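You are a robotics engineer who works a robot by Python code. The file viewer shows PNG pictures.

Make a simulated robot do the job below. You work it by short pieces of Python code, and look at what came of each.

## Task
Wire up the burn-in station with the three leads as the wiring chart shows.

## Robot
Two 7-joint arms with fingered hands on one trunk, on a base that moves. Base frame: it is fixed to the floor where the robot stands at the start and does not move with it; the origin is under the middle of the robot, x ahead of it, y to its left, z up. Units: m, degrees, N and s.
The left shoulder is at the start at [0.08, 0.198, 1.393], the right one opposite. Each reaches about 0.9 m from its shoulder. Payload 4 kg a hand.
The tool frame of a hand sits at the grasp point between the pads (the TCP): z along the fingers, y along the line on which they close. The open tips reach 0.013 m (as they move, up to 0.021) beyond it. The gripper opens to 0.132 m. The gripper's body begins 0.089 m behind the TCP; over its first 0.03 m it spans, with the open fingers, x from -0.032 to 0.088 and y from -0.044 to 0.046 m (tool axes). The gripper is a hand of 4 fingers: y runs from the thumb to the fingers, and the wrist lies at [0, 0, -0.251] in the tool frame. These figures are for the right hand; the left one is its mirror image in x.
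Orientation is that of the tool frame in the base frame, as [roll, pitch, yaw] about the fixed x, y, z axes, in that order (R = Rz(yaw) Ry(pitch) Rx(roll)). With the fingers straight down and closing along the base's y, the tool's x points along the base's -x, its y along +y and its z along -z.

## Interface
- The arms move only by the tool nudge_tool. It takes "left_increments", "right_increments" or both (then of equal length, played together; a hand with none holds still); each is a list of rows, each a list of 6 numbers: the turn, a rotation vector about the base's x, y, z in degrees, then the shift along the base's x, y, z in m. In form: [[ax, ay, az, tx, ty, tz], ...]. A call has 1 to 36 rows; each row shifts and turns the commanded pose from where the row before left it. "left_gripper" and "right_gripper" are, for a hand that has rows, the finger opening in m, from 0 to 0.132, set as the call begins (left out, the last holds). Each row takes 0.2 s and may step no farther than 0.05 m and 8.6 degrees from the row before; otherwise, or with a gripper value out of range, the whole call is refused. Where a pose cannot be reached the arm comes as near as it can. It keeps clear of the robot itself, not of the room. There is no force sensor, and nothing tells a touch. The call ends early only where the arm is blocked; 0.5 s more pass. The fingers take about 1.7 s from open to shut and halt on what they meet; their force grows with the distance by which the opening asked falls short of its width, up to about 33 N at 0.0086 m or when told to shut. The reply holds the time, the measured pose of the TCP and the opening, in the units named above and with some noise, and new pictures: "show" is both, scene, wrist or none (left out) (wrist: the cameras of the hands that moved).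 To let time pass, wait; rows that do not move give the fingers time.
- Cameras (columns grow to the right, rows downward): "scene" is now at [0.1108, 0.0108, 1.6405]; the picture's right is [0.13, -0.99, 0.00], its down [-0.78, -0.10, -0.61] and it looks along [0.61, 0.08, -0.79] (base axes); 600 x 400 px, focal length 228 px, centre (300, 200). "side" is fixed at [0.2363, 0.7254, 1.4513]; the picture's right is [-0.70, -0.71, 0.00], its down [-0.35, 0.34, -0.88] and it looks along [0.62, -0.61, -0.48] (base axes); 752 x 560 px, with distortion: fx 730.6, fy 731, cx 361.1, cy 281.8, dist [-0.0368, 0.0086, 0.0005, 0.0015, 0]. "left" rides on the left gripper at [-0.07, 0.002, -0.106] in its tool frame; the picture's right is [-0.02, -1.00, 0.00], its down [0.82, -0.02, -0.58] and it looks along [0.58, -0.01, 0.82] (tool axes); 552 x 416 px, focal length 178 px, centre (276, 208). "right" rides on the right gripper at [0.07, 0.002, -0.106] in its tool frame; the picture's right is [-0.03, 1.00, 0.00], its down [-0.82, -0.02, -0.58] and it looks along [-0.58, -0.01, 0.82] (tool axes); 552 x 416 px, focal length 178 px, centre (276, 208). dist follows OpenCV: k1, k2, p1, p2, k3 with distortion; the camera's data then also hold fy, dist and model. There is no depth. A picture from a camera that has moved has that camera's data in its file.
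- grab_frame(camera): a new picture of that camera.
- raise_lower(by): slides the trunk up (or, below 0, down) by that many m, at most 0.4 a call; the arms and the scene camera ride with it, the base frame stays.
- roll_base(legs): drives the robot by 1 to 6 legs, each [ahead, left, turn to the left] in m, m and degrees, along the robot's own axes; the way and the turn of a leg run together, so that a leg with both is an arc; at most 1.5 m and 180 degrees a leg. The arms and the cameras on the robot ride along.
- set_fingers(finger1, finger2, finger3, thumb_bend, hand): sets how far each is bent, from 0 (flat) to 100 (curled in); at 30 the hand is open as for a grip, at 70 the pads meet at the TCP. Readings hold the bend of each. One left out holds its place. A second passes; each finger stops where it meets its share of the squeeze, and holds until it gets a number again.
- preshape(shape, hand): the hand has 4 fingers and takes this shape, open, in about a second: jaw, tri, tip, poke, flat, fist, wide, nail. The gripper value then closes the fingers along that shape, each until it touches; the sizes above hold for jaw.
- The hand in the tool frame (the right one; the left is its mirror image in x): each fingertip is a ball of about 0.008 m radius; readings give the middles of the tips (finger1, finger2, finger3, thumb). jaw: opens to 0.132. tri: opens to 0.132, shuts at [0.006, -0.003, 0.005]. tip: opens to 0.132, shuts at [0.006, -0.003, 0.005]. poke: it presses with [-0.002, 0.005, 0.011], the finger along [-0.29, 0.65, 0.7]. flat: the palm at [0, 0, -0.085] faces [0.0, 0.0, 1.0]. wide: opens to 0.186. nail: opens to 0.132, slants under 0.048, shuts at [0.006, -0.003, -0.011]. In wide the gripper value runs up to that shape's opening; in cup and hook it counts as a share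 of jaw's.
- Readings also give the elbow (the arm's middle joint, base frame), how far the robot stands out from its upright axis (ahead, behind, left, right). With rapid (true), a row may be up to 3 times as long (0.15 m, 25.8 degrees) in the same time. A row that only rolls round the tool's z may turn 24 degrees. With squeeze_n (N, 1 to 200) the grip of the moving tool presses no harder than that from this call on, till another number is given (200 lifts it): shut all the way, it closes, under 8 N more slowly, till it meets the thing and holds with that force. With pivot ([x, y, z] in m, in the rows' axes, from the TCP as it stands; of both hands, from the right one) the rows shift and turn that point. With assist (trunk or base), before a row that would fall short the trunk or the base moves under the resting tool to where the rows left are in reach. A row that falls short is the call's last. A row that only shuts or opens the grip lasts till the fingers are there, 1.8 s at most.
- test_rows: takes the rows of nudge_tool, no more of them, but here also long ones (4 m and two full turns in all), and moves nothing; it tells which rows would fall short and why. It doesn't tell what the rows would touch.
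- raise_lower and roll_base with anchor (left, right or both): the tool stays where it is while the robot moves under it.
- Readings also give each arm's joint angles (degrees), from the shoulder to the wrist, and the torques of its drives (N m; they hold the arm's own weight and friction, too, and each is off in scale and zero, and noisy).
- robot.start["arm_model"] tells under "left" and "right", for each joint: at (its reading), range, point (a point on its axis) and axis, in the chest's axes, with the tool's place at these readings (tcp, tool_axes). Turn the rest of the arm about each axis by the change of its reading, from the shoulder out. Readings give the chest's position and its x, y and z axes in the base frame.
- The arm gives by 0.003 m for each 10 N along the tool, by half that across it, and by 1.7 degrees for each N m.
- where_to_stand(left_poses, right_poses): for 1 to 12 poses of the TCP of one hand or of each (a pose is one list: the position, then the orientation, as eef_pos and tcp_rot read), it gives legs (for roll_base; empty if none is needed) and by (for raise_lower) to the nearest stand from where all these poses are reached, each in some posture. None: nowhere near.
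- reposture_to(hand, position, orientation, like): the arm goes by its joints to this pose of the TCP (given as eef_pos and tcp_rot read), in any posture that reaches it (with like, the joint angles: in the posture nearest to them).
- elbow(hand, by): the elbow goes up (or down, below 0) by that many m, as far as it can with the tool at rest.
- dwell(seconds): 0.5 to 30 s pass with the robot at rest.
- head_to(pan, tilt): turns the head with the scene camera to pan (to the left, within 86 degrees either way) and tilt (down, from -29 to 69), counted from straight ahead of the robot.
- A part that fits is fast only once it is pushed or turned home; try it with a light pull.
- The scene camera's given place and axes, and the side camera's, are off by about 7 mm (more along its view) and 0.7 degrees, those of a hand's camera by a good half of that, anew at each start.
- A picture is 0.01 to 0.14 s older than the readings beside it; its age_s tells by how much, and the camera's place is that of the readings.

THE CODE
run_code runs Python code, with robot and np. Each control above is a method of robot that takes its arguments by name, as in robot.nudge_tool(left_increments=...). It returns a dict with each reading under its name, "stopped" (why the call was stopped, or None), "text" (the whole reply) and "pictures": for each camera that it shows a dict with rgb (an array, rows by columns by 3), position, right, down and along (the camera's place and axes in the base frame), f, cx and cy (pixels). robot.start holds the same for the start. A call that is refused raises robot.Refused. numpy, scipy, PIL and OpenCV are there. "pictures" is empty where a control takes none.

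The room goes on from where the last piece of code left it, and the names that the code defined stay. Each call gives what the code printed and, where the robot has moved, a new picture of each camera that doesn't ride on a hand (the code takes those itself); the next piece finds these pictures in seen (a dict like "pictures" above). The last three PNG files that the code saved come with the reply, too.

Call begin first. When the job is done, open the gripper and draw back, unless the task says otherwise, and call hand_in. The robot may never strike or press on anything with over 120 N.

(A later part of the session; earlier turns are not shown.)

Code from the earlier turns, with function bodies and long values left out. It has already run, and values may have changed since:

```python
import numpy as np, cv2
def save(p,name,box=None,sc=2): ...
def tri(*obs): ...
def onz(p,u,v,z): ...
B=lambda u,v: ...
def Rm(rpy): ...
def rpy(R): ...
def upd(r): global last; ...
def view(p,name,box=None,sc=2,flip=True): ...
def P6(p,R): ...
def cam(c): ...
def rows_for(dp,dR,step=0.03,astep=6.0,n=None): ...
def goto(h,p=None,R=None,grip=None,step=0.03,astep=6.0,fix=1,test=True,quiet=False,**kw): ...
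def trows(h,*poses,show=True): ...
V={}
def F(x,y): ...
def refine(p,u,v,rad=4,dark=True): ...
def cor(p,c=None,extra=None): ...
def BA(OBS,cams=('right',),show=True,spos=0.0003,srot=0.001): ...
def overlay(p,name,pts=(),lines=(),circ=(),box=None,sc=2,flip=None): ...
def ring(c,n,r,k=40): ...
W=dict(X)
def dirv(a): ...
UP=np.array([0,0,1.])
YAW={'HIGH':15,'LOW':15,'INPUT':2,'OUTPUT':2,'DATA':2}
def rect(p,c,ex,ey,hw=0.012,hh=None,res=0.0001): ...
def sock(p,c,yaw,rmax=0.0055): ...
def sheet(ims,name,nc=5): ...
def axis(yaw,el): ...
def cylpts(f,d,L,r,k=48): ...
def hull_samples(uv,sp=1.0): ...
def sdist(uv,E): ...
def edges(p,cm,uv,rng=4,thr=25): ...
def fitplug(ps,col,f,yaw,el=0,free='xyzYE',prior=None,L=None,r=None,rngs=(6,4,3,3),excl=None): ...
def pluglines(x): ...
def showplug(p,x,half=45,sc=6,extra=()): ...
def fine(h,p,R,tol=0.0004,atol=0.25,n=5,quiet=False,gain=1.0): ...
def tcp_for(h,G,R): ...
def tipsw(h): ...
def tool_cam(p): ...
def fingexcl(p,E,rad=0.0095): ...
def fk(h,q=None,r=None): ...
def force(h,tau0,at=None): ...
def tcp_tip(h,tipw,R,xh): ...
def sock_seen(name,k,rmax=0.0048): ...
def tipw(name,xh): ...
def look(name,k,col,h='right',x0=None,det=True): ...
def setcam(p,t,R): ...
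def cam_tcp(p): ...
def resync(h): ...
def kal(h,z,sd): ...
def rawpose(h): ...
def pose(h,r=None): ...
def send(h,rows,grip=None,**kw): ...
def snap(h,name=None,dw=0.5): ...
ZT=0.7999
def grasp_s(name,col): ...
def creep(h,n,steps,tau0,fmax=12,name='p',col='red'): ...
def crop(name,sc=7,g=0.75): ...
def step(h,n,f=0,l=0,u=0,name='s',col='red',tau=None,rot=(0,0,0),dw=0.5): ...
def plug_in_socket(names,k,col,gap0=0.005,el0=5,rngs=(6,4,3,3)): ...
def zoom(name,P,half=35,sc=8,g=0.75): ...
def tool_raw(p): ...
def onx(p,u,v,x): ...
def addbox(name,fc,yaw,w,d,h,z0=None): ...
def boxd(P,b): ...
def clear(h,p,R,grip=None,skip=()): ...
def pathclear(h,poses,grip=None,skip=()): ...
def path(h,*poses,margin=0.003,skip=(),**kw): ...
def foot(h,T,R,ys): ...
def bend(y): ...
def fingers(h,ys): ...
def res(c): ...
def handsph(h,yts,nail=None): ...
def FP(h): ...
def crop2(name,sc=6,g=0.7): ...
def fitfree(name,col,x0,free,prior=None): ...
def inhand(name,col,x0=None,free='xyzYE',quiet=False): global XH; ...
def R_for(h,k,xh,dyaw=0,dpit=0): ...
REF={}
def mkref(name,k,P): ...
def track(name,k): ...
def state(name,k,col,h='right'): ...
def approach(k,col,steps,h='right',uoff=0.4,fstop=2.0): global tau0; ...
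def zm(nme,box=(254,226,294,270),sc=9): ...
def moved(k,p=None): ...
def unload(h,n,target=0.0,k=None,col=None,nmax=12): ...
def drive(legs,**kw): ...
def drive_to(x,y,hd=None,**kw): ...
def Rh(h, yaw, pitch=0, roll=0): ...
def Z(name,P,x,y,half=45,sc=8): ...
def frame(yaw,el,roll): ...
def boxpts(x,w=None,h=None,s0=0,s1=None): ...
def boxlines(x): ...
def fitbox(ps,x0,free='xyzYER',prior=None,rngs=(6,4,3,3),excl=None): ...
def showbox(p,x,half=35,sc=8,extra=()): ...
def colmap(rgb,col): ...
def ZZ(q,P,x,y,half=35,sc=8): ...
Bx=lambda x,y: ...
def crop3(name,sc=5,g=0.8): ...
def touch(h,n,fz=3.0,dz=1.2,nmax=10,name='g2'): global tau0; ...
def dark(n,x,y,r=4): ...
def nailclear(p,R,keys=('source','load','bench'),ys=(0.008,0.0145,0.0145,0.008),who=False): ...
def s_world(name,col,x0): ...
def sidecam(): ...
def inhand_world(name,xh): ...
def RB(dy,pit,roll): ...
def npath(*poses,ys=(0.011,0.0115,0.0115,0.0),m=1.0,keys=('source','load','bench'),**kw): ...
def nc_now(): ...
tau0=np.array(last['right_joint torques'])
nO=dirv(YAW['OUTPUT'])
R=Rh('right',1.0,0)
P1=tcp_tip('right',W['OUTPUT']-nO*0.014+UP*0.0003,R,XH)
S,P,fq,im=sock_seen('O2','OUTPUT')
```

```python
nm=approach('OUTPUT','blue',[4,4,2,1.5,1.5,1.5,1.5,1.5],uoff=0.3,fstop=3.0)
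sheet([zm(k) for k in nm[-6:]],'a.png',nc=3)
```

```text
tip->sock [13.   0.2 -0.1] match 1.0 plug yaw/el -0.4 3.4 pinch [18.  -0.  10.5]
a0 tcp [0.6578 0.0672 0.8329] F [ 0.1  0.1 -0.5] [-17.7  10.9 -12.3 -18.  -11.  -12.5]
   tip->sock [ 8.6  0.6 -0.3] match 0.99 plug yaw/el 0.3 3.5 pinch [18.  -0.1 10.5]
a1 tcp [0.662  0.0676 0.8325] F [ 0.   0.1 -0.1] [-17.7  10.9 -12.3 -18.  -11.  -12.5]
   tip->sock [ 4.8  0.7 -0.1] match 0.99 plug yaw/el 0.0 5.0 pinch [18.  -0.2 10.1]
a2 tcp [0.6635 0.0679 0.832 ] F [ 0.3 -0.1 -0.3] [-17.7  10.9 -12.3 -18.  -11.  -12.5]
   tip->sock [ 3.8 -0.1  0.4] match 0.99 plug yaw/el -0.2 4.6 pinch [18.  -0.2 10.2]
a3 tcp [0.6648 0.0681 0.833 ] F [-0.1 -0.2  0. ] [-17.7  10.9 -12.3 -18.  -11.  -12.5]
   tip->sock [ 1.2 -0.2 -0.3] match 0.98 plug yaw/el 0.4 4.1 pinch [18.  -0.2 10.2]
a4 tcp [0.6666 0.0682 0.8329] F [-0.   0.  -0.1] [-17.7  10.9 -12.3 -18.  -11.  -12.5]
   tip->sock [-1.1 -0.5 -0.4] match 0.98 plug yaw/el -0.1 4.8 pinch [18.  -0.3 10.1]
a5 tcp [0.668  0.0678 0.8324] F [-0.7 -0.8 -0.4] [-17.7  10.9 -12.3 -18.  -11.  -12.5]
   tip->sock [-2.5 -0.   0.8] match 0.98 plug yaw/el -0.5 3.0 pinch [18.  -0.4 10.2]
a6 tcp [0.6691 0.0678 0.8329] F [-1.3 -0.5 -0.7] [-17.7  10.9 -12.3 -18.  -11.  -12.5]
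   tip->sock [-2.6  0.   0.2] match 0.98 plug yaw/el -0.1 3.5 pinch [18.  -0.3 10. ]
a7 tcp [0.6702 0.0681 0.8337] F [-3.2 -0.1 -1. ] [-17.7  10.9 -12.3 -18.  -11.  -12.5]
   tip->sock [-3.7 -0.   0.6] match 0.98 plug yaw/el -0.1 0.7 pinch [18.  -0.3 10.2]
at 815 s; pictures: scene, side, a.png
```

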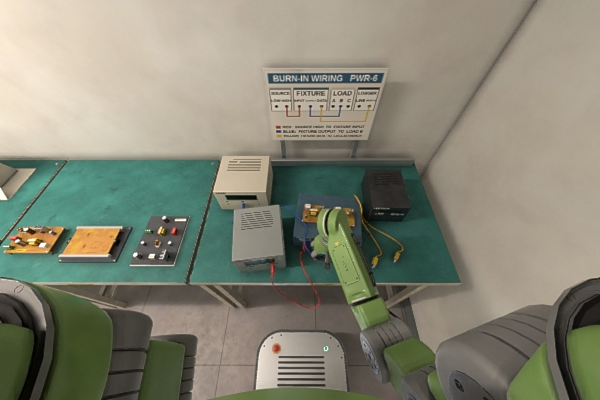

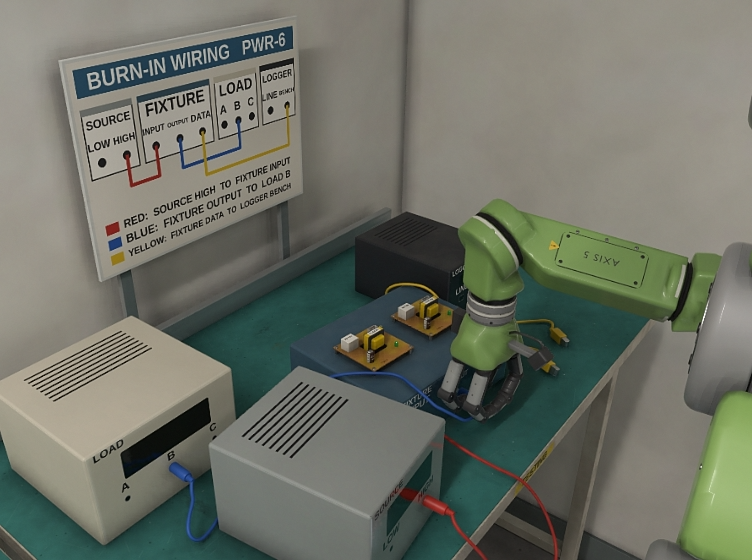

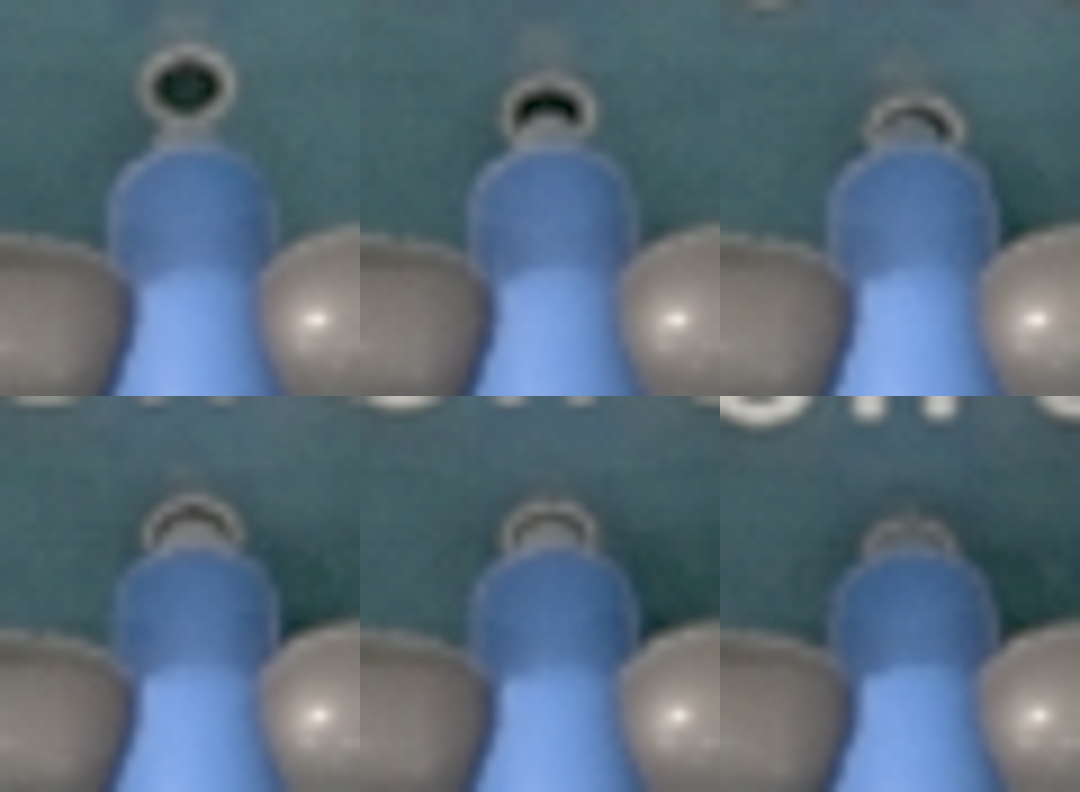

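```python
def push(k,col,nmax=10,fmax=20,df=2.0):
    n=dirv(YAW[k]);ks=[]
    for i in range(nmax):
        tp,a=tipw(ks[-1] if ks else nm[-1],XH);el=np.degrees(np.arcsin(a[2]));dy=np.degrees(np.arctan2(a[1],a[0]))-YAW[k]
        Fl=step('right',n,df,np.clip(dy*0.15,-0.5,0.5),np.clip(el*0.15+0.1,-0.6,0.8),f'p{i}',col=None);e=state(f'p{i}',k,col);ks.append(f'p{i}')
        if abs(Fl[0])>fmax or np.linalg.norm(Fl[1:])>6: break
    return ks
ks=push('OUTPUT','blue',10,19)
sheet([crop3(k) for k in ks[-6:]],'a.png',nc=3)
```

```text
p0 tcp [0.6718 0.0678 0.8337] F [-5.4 -0.4 -0.4] [-17.7  10.9 -12.3 -18.  -11.  -12.5]
   tip->sock [-4.9  0.1  0.4] match 0.98 plug yaw/el -0.1 1.9 pinch [18.  -0.3  9.8]
p1 tcp [0.6731 0.0678 0.8335] F [-6.7 -0.7  0.1] [-17.7  10.9 -12.3 -18.  -11.  -12.5]
   tip->sock [-5.2 -0.3 -0. ] match 0.97 plug yaw/el 0.0 3.2 pinch [18.  -0.3  9.8]
p2 tcp [0.674  0.068  0.8334] F [-9.8 -0.5  0.2] [-17.7  10.9 -12.3 -18.  -11.  -12.5]
   tip->sock [-6.5 -0.  -0.2] match 0.98 plug yaw/el -0.2 5.2 pinch [18.  -0.3  9.2]
p3 tcp [0.675  0.0678 0.8343] F [-12.   -0.8  -0.2] [-17.7  10.9 -12.3 -18.  -11.  -12.5]
   tip->sock [-7.9 -0.2  1. ] match 0.96 plug yaw/el -0.1 0.1 pinch [18.  -0.4  9.4]
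p4 tcp [0.6772 0.0679 0.8344] F [-9.8 -0.1 -1.1] [-17.7  10.9 -12.3 -18.  -11.  -12.5]
   tip->sock [-10.5   0.1   0.8] match 0.97 plug yaw/el -0.0 0.4 pinch [18.  -0.3  9.4]
p5 tcp [0.6785 0.0679 0.8345] F [-12.9  -1.1  -1.3] [-18.1  10.8 -11.2 -18.  -11.  -12.5]
   tip->sock [-12.    0.2   1.5] match 0.98 plug yaw/el -0.7 -0.1 pinch [18.  -0.3  8.9]
p6 tcp [0.6794 0.0675 0.8344] F [-16.2   0.   -1.1] [-18.1  10.8 -11.2 -18.  -11.  -12.5]
   tip->sock [-12.    0.1   1.5] match 0.96 plug yaw/el 0.2 0.8 pinch [18.  -0.2  8.5]
p7 tcp [0.68   0.0677 0.8344] F [-18.6   0.5  -0.6] [-18.1  10.8 -11.2 -18.  -11.  -12.5]
   tip->sock [-12.   -0.2   1.3] match 0.96 plug yaw/el 0.5 1.3 pinch [18.  -0.1  8.5]
p8 tcp [0.6804 0.0678 0.8345] F [-20.2   0.3  -1.4] [-18.1  10.8 -11.2 -18.  -11.  -12.5]
   tip->sock [-12.1  -0.1   0.6] match 0.95 plug yaw/el 0.6 4.1 pinch [18.  -0.2  7.9]
at 824 s; pictures: scene, side, a.png
```

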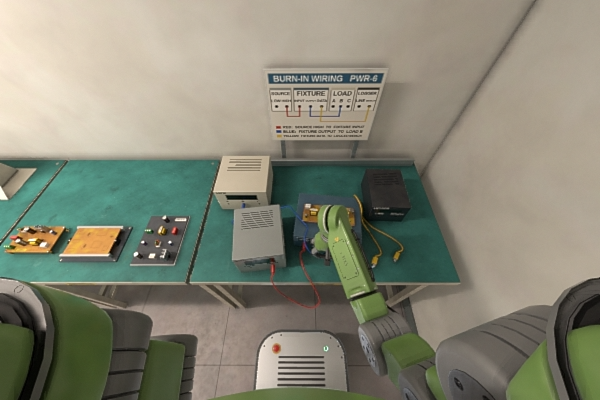

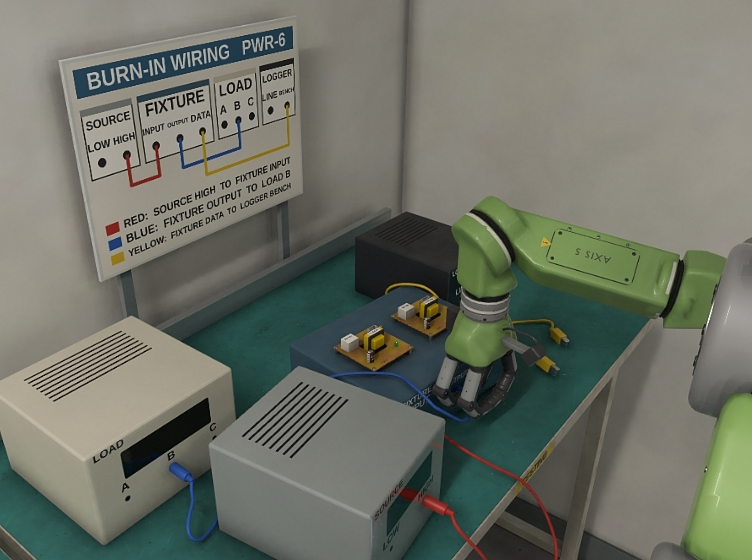

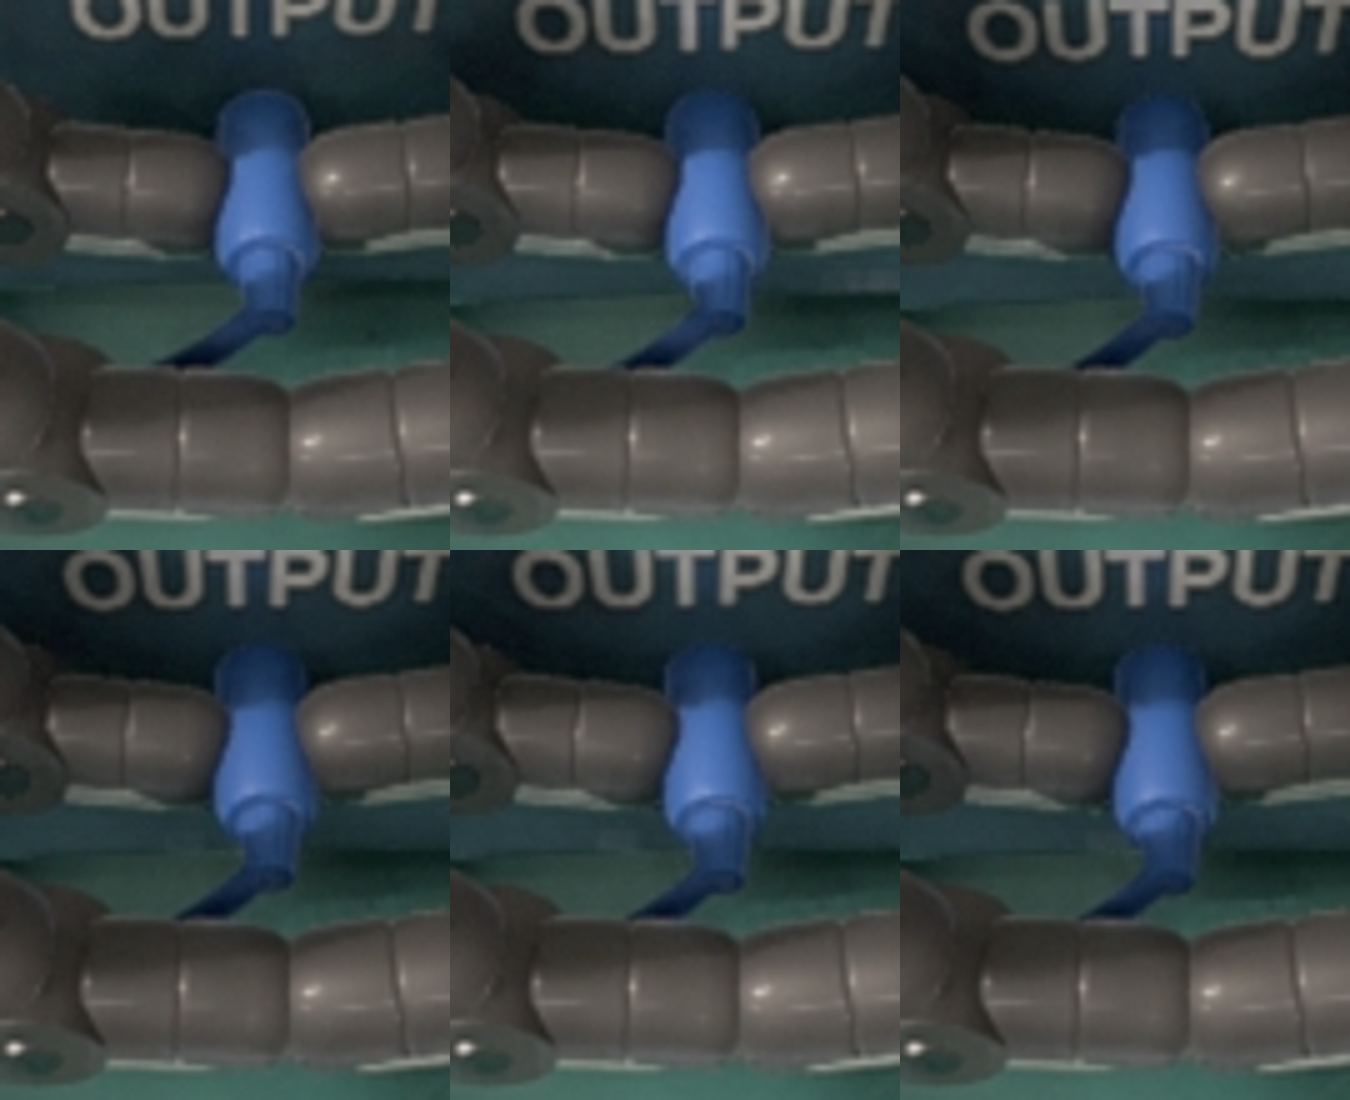

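```python
def pulltest(k,col,target=3.7,st=True):
    n=dirv(YAW[k])
    for i in range(14):
        Fw=force('right',tau0,tipsw('right')[1:3].mean(0))@n
        if Fw>target: break
        d=float(np.clip((target+0.8-Fw)*0.25,0.8,3))
        step('right',n,-d,0,-0.08*d,'ul',col=None)
        if st: state('ul',k,col)
pulltest('OUTPUT','blue')
im1=crop3('ul')
step('right',nO,3.0,0,0,'s',col=None);state('s','OUTPUT','blue')
send('right',[[0]*6]*7,grip=0.028);snap('right','o');print(force('right',tau0).round(1))
sheet([im1,crop3('o')],'a.png',nc=2)
```

```text
ul tcp [0.6779 0.0677 0.8344] F [-16.9   0.5  -2.1] [-18.1  10.8 -11.2 -18.  -11.  -12.5]
   tip->sock [-12.    0.1   0.8] match 0.97 plug yaw/el 0.2 3.6 pinch [18.   0.   8.1]
ul tcp [0.6783 0.0672 0.8346] F [-12.2   1.   -3.1] [-18.1  10.8 -11.2 -18.  -11.  -12.5]
   tip->sock [-11.8   0.    1.1] match 0.98 plug yaw/el -0.0 2.2 pinch [18.   0.2  8.1]
ul tcp [0.677  0.0673 0.8344] F [-4.2  0.3 -3.6] [-18.1  10.8 -11.2 -18.  -11.  -12.5]
   tip->sock [-11.4   0.    1.4] match 0.97 plug yaw/el -0.0 0.2 pinch [18.   0.2  8.9]
ul tcp [0.6763 0.0672 0.8343] F [-0.6  0.8 -4.3] [-18.1  10.8 -11.2 -18.  -11.  -11.1]
   tip->sock [-11.5   0.1   1.7] match 0.96 plug yaw/el -0.2 -0.9 pinch [18.   0.2  9.1]
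ul tcp [0.6758 0.0673 0.8343] F [ 0.2 -1.4 -4.1] [-18.1  10.8 -11.2 -18.  -11.  -11.1]
   tip->sock [-11.6   0.1   2.5] match 0.96 plug yaw/el -0.6 -2.4 pinch [18.  -0.   9.2]
ul tcp [0.6755 0.0676 0.8345] F [ 1.7 -2.5 -3.9] [-18.1  10.8 -11.2 -18.  -11.  -11.1]
   tip->sock [-11.5   0.3   2.2] match 0.96 plug yaw/el -1.0 -2.2 pinch [18.  -0.2  9.1]
ul tcp [0.6757 0.0676 0.8349] F [ 4.1 -0.9 -3.5] [-18.1  10.8 -11.2 -18.  -11.  -11.1]
   tip->sock [-11.1  -0.1   1.9] match 0.97 plug yaw/el -0.3 -2.9 pinch [18.  -0.   9.4]
s tcp [0.6779 0.0673 0.8349] F [-2.1 -0.7  0.3] [-18.1  10.8 -11.2 -18.  -11.  -11.1]
   tip->sock [-11.1   0.1   1.5] match 0.97 plug yaw/el -0.6 -2.2 pinch [18.  -0.1  9.4]
[-0.4 -0.2 -0.5]
at 835 s; pictures: scene, side, a.png
```

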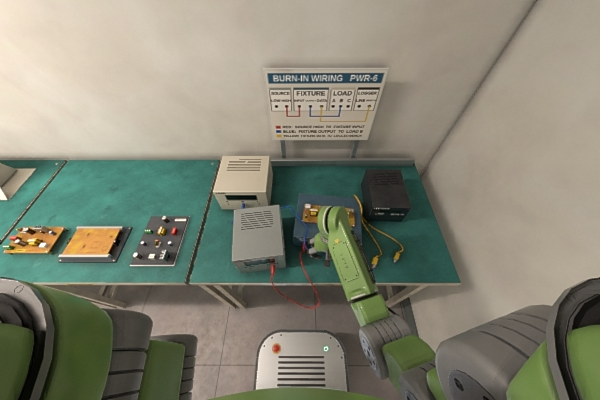

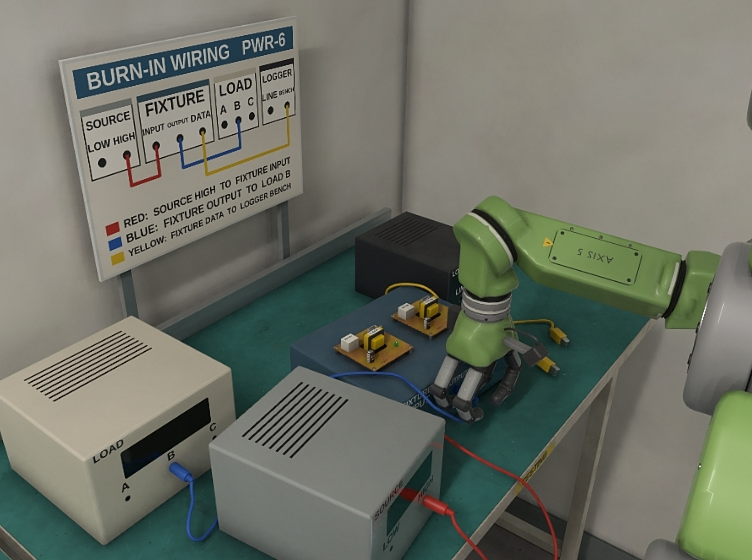

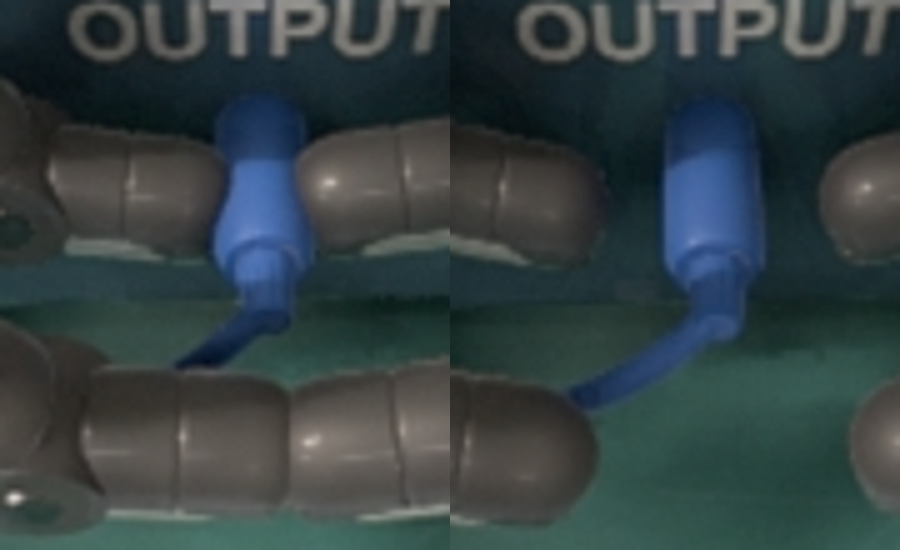

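```python
t,R=pose('right')
path('right',(t-nO*0.004+UP*0.012,R),(t-nO*0.012+UP*0.05,R),step=0.004,margin=-0.001)
snap('right','Os');view(V['Os'],'a.png')
path('right',((0.65,0.02,0.885),Rh('right',1.3,0)),((0.655,-0.013,0.845),Rh('right',1.3,10)),step=0.012,grip=0.04)
snap('right','D1',1.0);view(V['D1'],'b.png')
q=cor(V['D1']);im=rect(q,W['DATA']-dirv(1.3)*0.003,dirv(1.3-90),-UP,0.015,0.015,0.00005);save((255*(im/255.)**0.6).astype(np.uint8),'c.png',sc=1.3)
```

```text
right at [0.6654 0.0675 0.8851] q [-18.3, -14.6, 32.2, 88.6, 129.9, 134.5, 64.7] clear (0.0016, 'fixture', np.float64(0.07))
right at [ 0.6543 -0.012   0.8445] q [-7.4, -25.5, 23.8, 101.1, 142.8, 109.1, 68.1] clear (0.0203, 'fixture', np.float64(0.07))
at 843 s; pictures: scene, side, a.png, b.png, c.png
```

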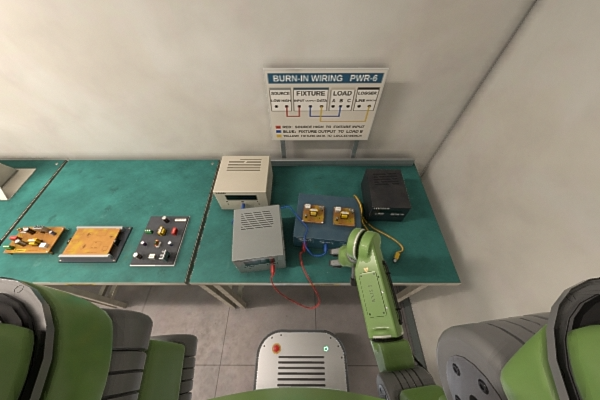

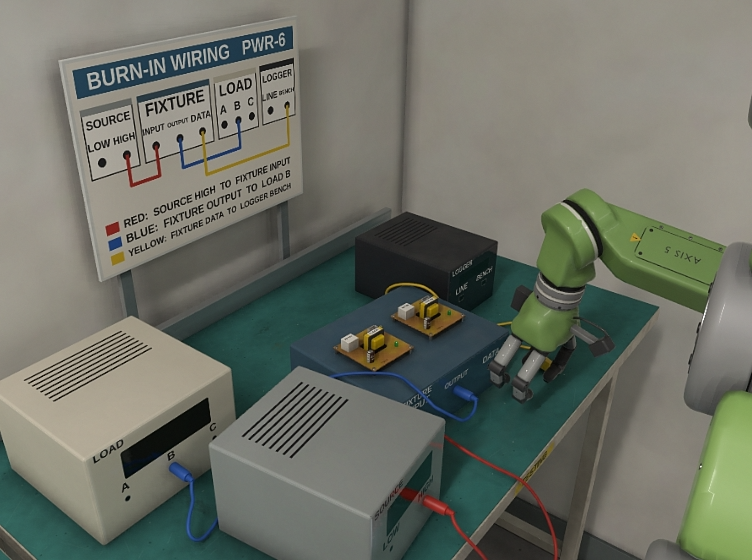

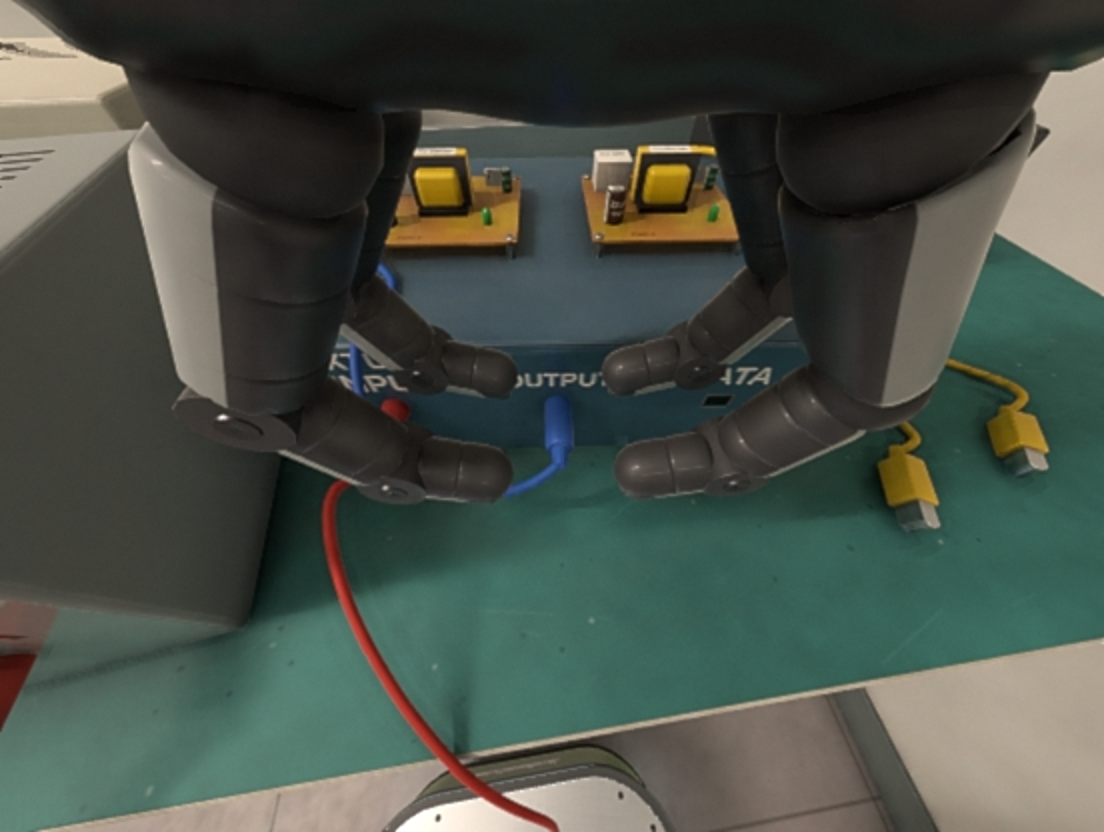

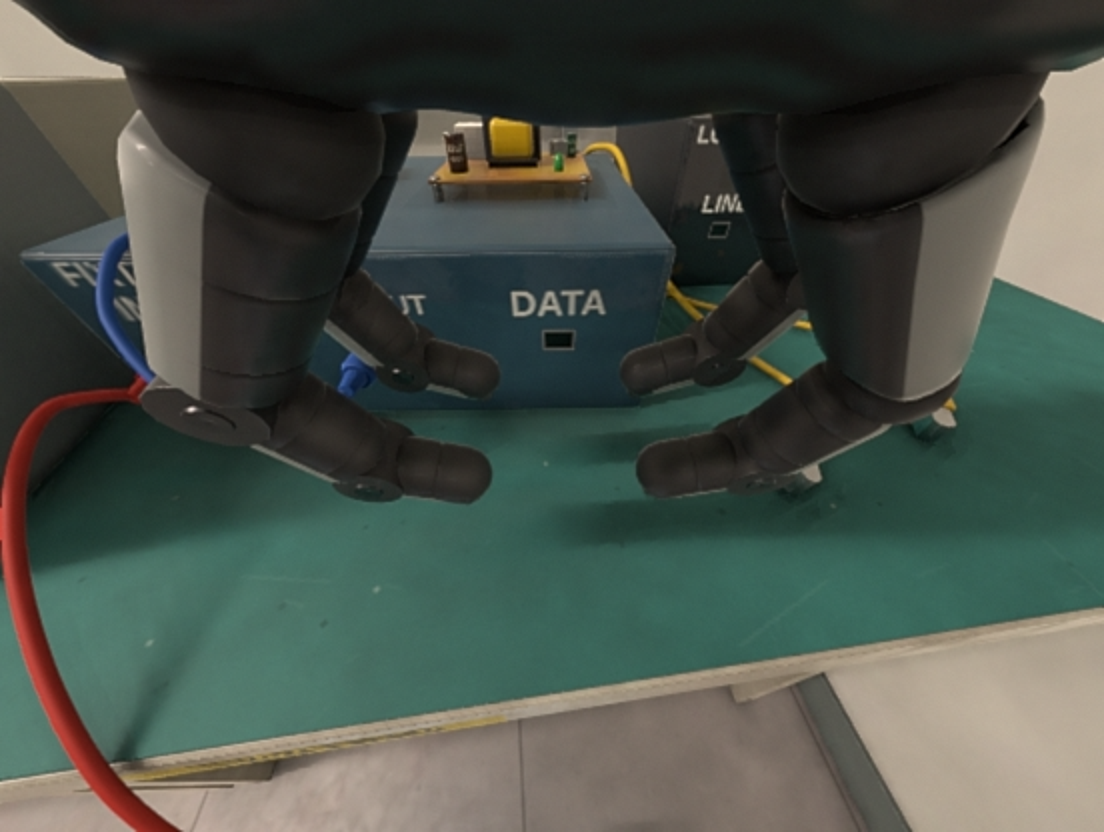

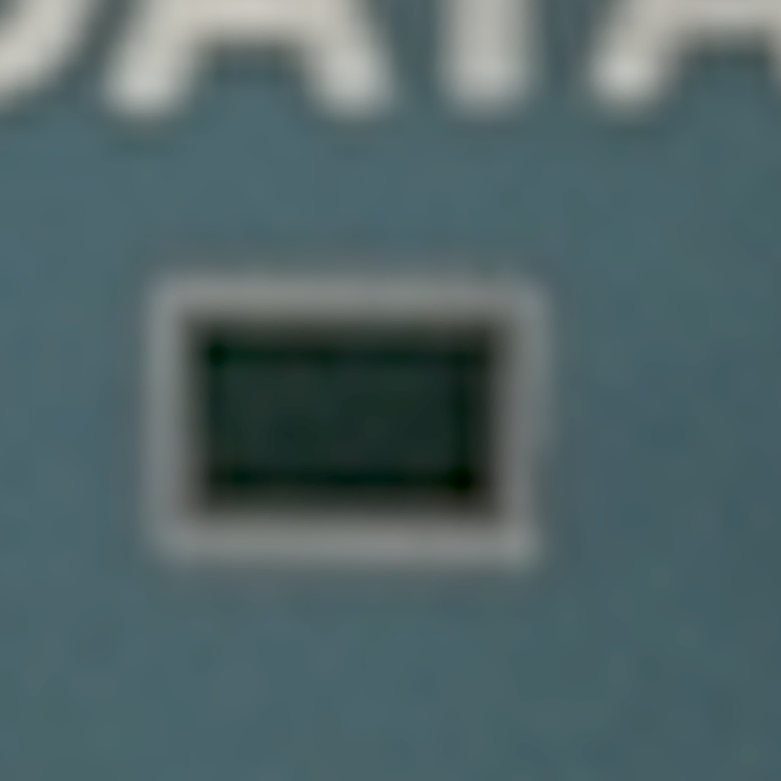

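```python
Pd=W['DATA']-dirv(1.3)*0.003+dirv(1.3-90)*(-0.00165)-UP*0.0011;o=q['position'];d=Pd-o;Sd=o+d*(0.8448-o[2])/d[2];print(Sd)
W['DATA']=np.array([0.7124,Sd[1],0.8448]);YAW['DATA']=1.3
path('right',((0.655,-0.03,0.89),Rh('right',1.3,5)),((0.72,-0.17,0.89),Rh('right',4.5,0)),step=0.015)
snap('right','Y1',1.0);view(V['Y1'],'a.png')
path('right',((0.81,-0.215,0.86),Rh('right',4.5,10)),step=0.015)
snap('right','N1',1.0);view(V['N1'],'b.png')
path('right',((0.80,-0.27,0.87),Rh('right',35,10)),step=0.015)
snap('right','N2',1.0);view(V['N2'],'c.png')
```

```text
[ 0.7115 -0.0115  0.8448]
right at [ 0.7211 -0.1693  0.8891] q [21.0, -10.3, 35.6, 79.8, 131.4, 133.1, 23.0] clear (0.01, 'fixture', np.float64(1.57))
right at [ 0.8103 -0.2161  0.8599] q [25.8, 5.5, 22.5, 70.0, 149.5, 107.9, 32.8] clear (0.0299, 'logger', np.float64(1.0))
right at [ 0.8004 -0.2702  0.8703] q [34.8, 10.2, 24.5, 62.5, 151.8, 112.7, -8.8] clear (0.0308, 'logger', np.float64(0.07))
at 854 s; pictures: scene, side, a.png, b.png, c.png
```

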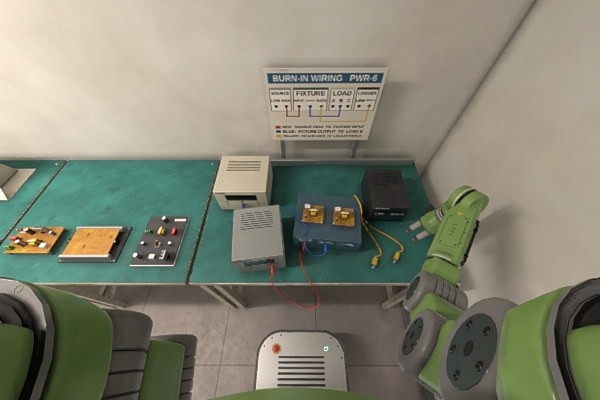

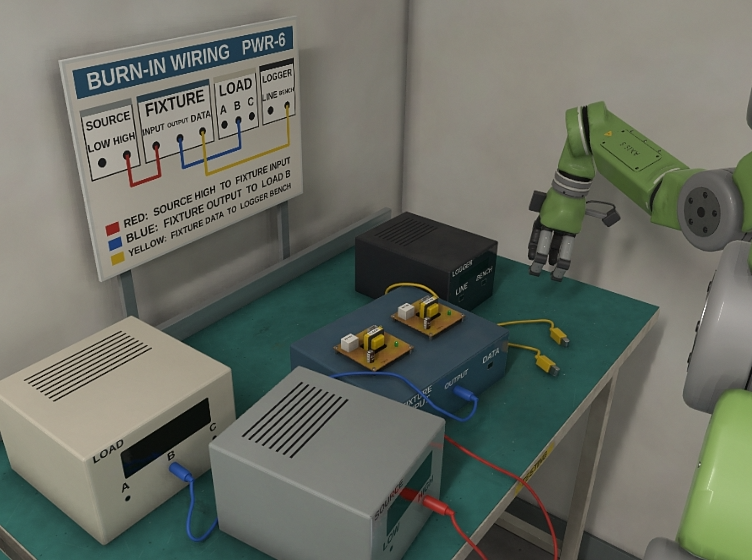

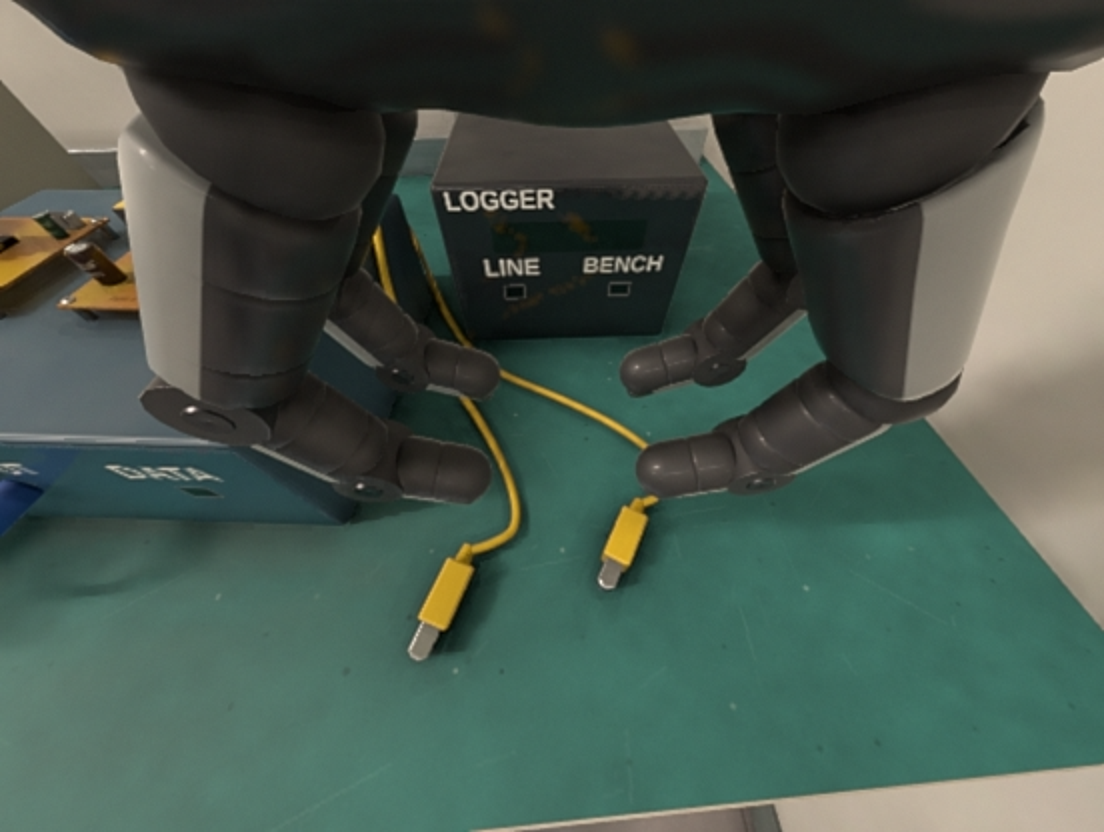

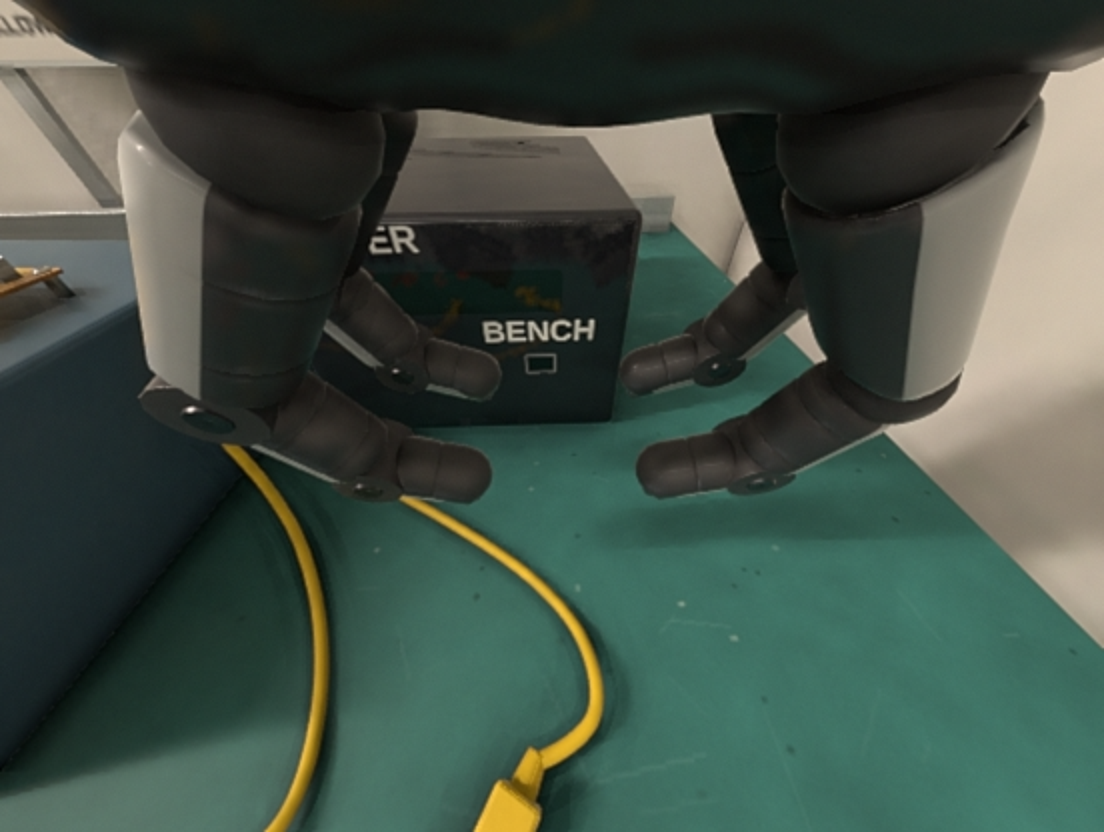

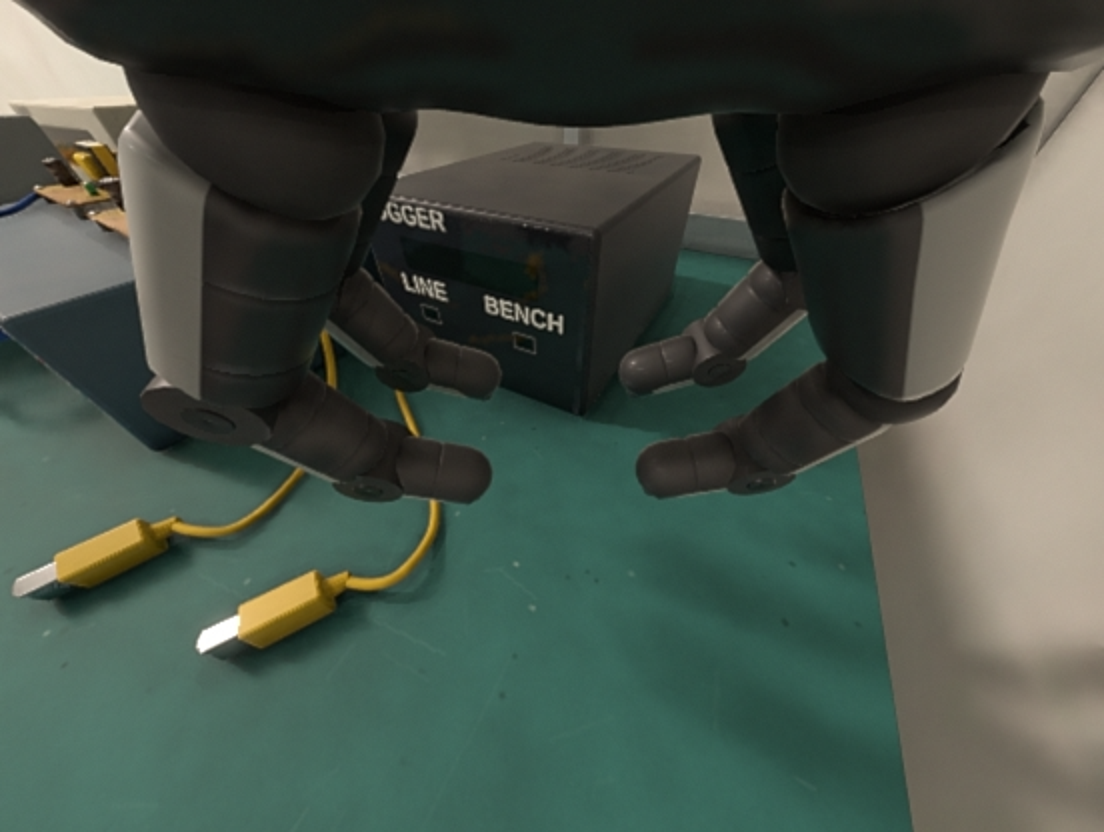

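```python
qs={k:cor(V[k]) for k in('Y1','N1','N2')}
Xb,e=tri((qs['Y1'],*F(619.5,289.5)),(qs['N1'],*F(540.5,363.5)),(qs['N2'],*F(524.5,343)));print(Xb,e)
Xl,e=tri((qs['Y1'],*F(514.5,291.5)),(qs['N2'],*F(431.5,313.5)));print(Xl,e)
print([onz(qs[k],*F(*a),0.8448) for k,a in[('Y1',(619.5,289.5)),('N1',(540.5,363.5)),('N2',(524.5,343)),('Y1',(514.5,291.5)),('N2',(431.5,313.5))]])
print('foot',[onz(qs[k],*F(*a),ZT) for k,a in[('Y1',(473,338)),('Y1',(661,333)),('N1',(400,427)),('N1',(612,421)),('N2',(500,388)),('N2',(581,414))]])
CN=np.array([onz(qs['N1'],*F(*a),ZT+0.002) for a in [(540,760),(580,738),(597,700),(590,655),(565,612),(525,573),(470,535),(405,498)]]);print(CN)
print('Yn',onz(qs['N2'],*F(240,622),0.812),onz(qs['N2'],*F(318,583),0.812),onz(qs['Y1'],*F(617,561),0.815),onz(qs['Y1'],*F(635,510),0.815))
print('Yf',onz(qs['Y1'],*F(432,625),0.815),onz(qs['Y1'],*F(460,562),0.815))
sheet([zoom('N2',np.array([0.70,-0.195,0.807]),45,9,0.9),zoom('Y1',np.array([0.70,-0.195,0.807]),45,9,0.9)],'a.png',nc=2)
```

```text
[ 0.8682 -0.2029  0.845 ] [0.0006, 0.0009, 0.0004]
[ 0.8625 -0.1322  0.8446] [0.0002, 0.0002]
[array([ 0.868 , -0.2024,  0.8448]), array([ 0.8696, -0.2035,  0.8448]), array([ 0.868 , -0.2027,  0.8448]), array([ 0.8625, -0.1322,  0.8448]), array([ 0.8619, -0.1328,  0.8448])]
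foot [array([ 0.865 , -0.0951,  0.7999]), array([ 0.8779, -0.2421,  0.7999]), array([ 0.8658, -0.1215,  0.7999]), array([ 0.877 , -0.2432,  0.7999]), array([ 0.868 , -0.1785,  0.7999]), array([ 0.8769, -0.2377,  0.7999])]
[[ 0.7336 -0.2133  0.8019]
 [ 0.7391 -0.225   0.8019]
 [ 0.7485 -0.2304  0.8019]
 [ 0.7606 -0.2284  0.8019]
 [ 0.7737 -0.2193  0.8019]
 [ 0.7871 -0.2028  0.8019]
 [ 0.8019 -0.177   0.8019]
 [ 0.8186 -0.1421  0.8019]]
Yn [ 0.7016 -0.1952  0.812 ] [ 0.7255 -0.2059  0.812 ] [ 0.7011 -0.1967  0.815 ] [ 0.7263 -0.2071  0.815 ]
Yf [ 0.6706 -0.1167  0.815 ] [ 0.6966 -0.1233  0.815 ]
at 854 s; pictures: a.png
```

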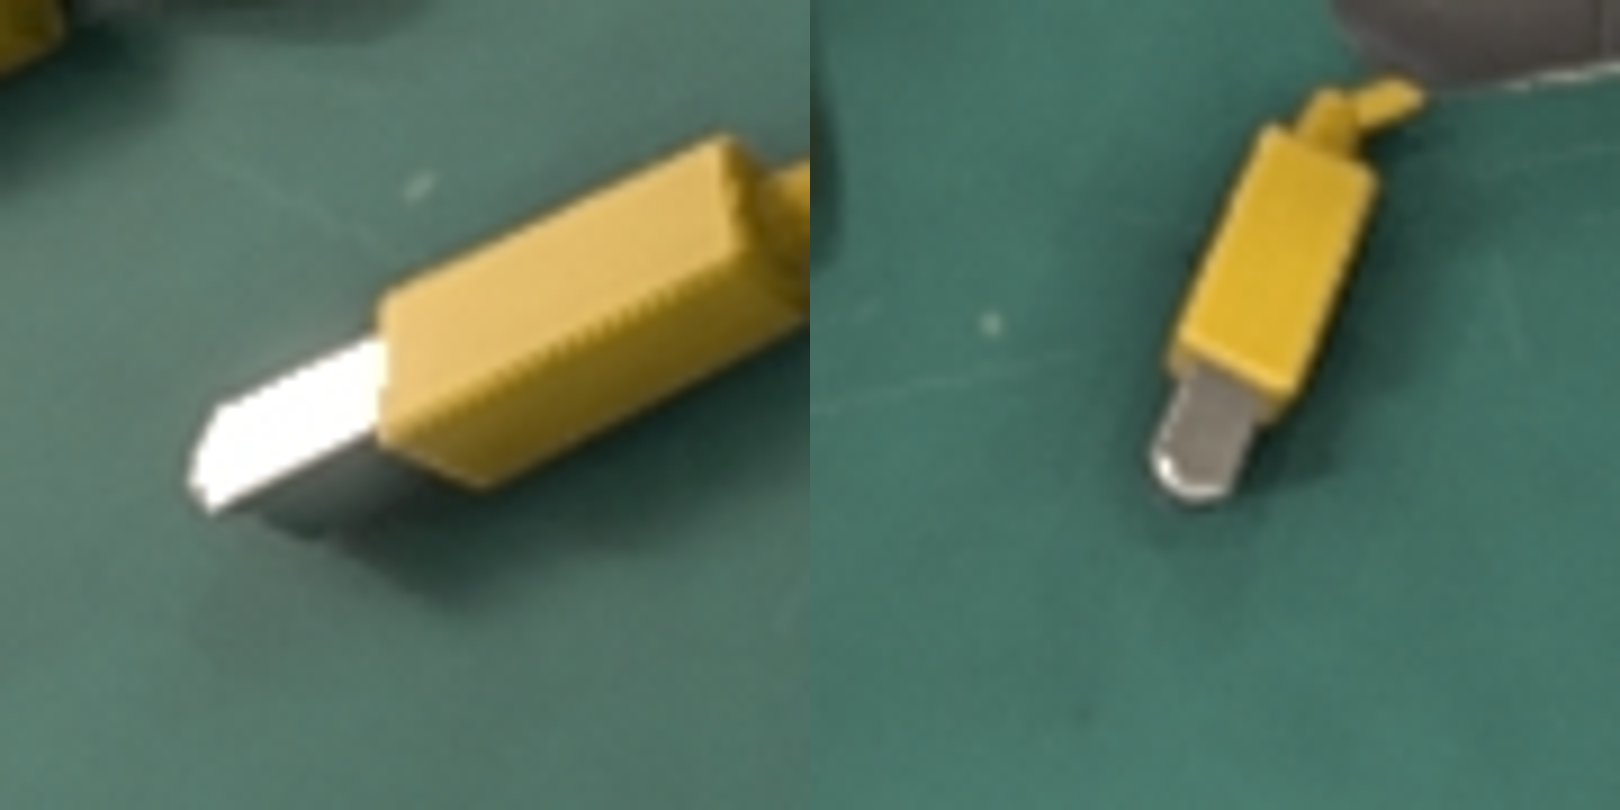

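```python
W['BENCH']=np.array([0.8685,-0.2030,0.8448]);YAW['BENCH']=5.0
addbox('logger',(0.8655,-0.1675),5.0,0.15,0.2,0.114)
G=CN[3].copy();G[2]=0.8073;R=Rh('right',27,0);T=G-R@np.array([0.018,0,-0.011])
path('right',(T+UP*0.05,R),step=0.012,grip=0.034)
path('right',(T+UP*0.018,R),step=0.008)
snap('right','t');view(V['t'],'a.png')
```

```text
right at [ 0.7765 -0.221   0.8475] q [25.6, 6.4, 25.0, 64.0, 140.7, 117.2, 5.8] clear (0.0443, 'logger', np.float64(0.93))
right at [ 0.7769 -0.2197  0.8139] q [25.3, 9.7, 19.6, 59.9, 145.1, 108.8, 9.9] clear (0.0174, 'bench', np.float64(1.0))
at 857 s; pictures: scene, side, a.png
```

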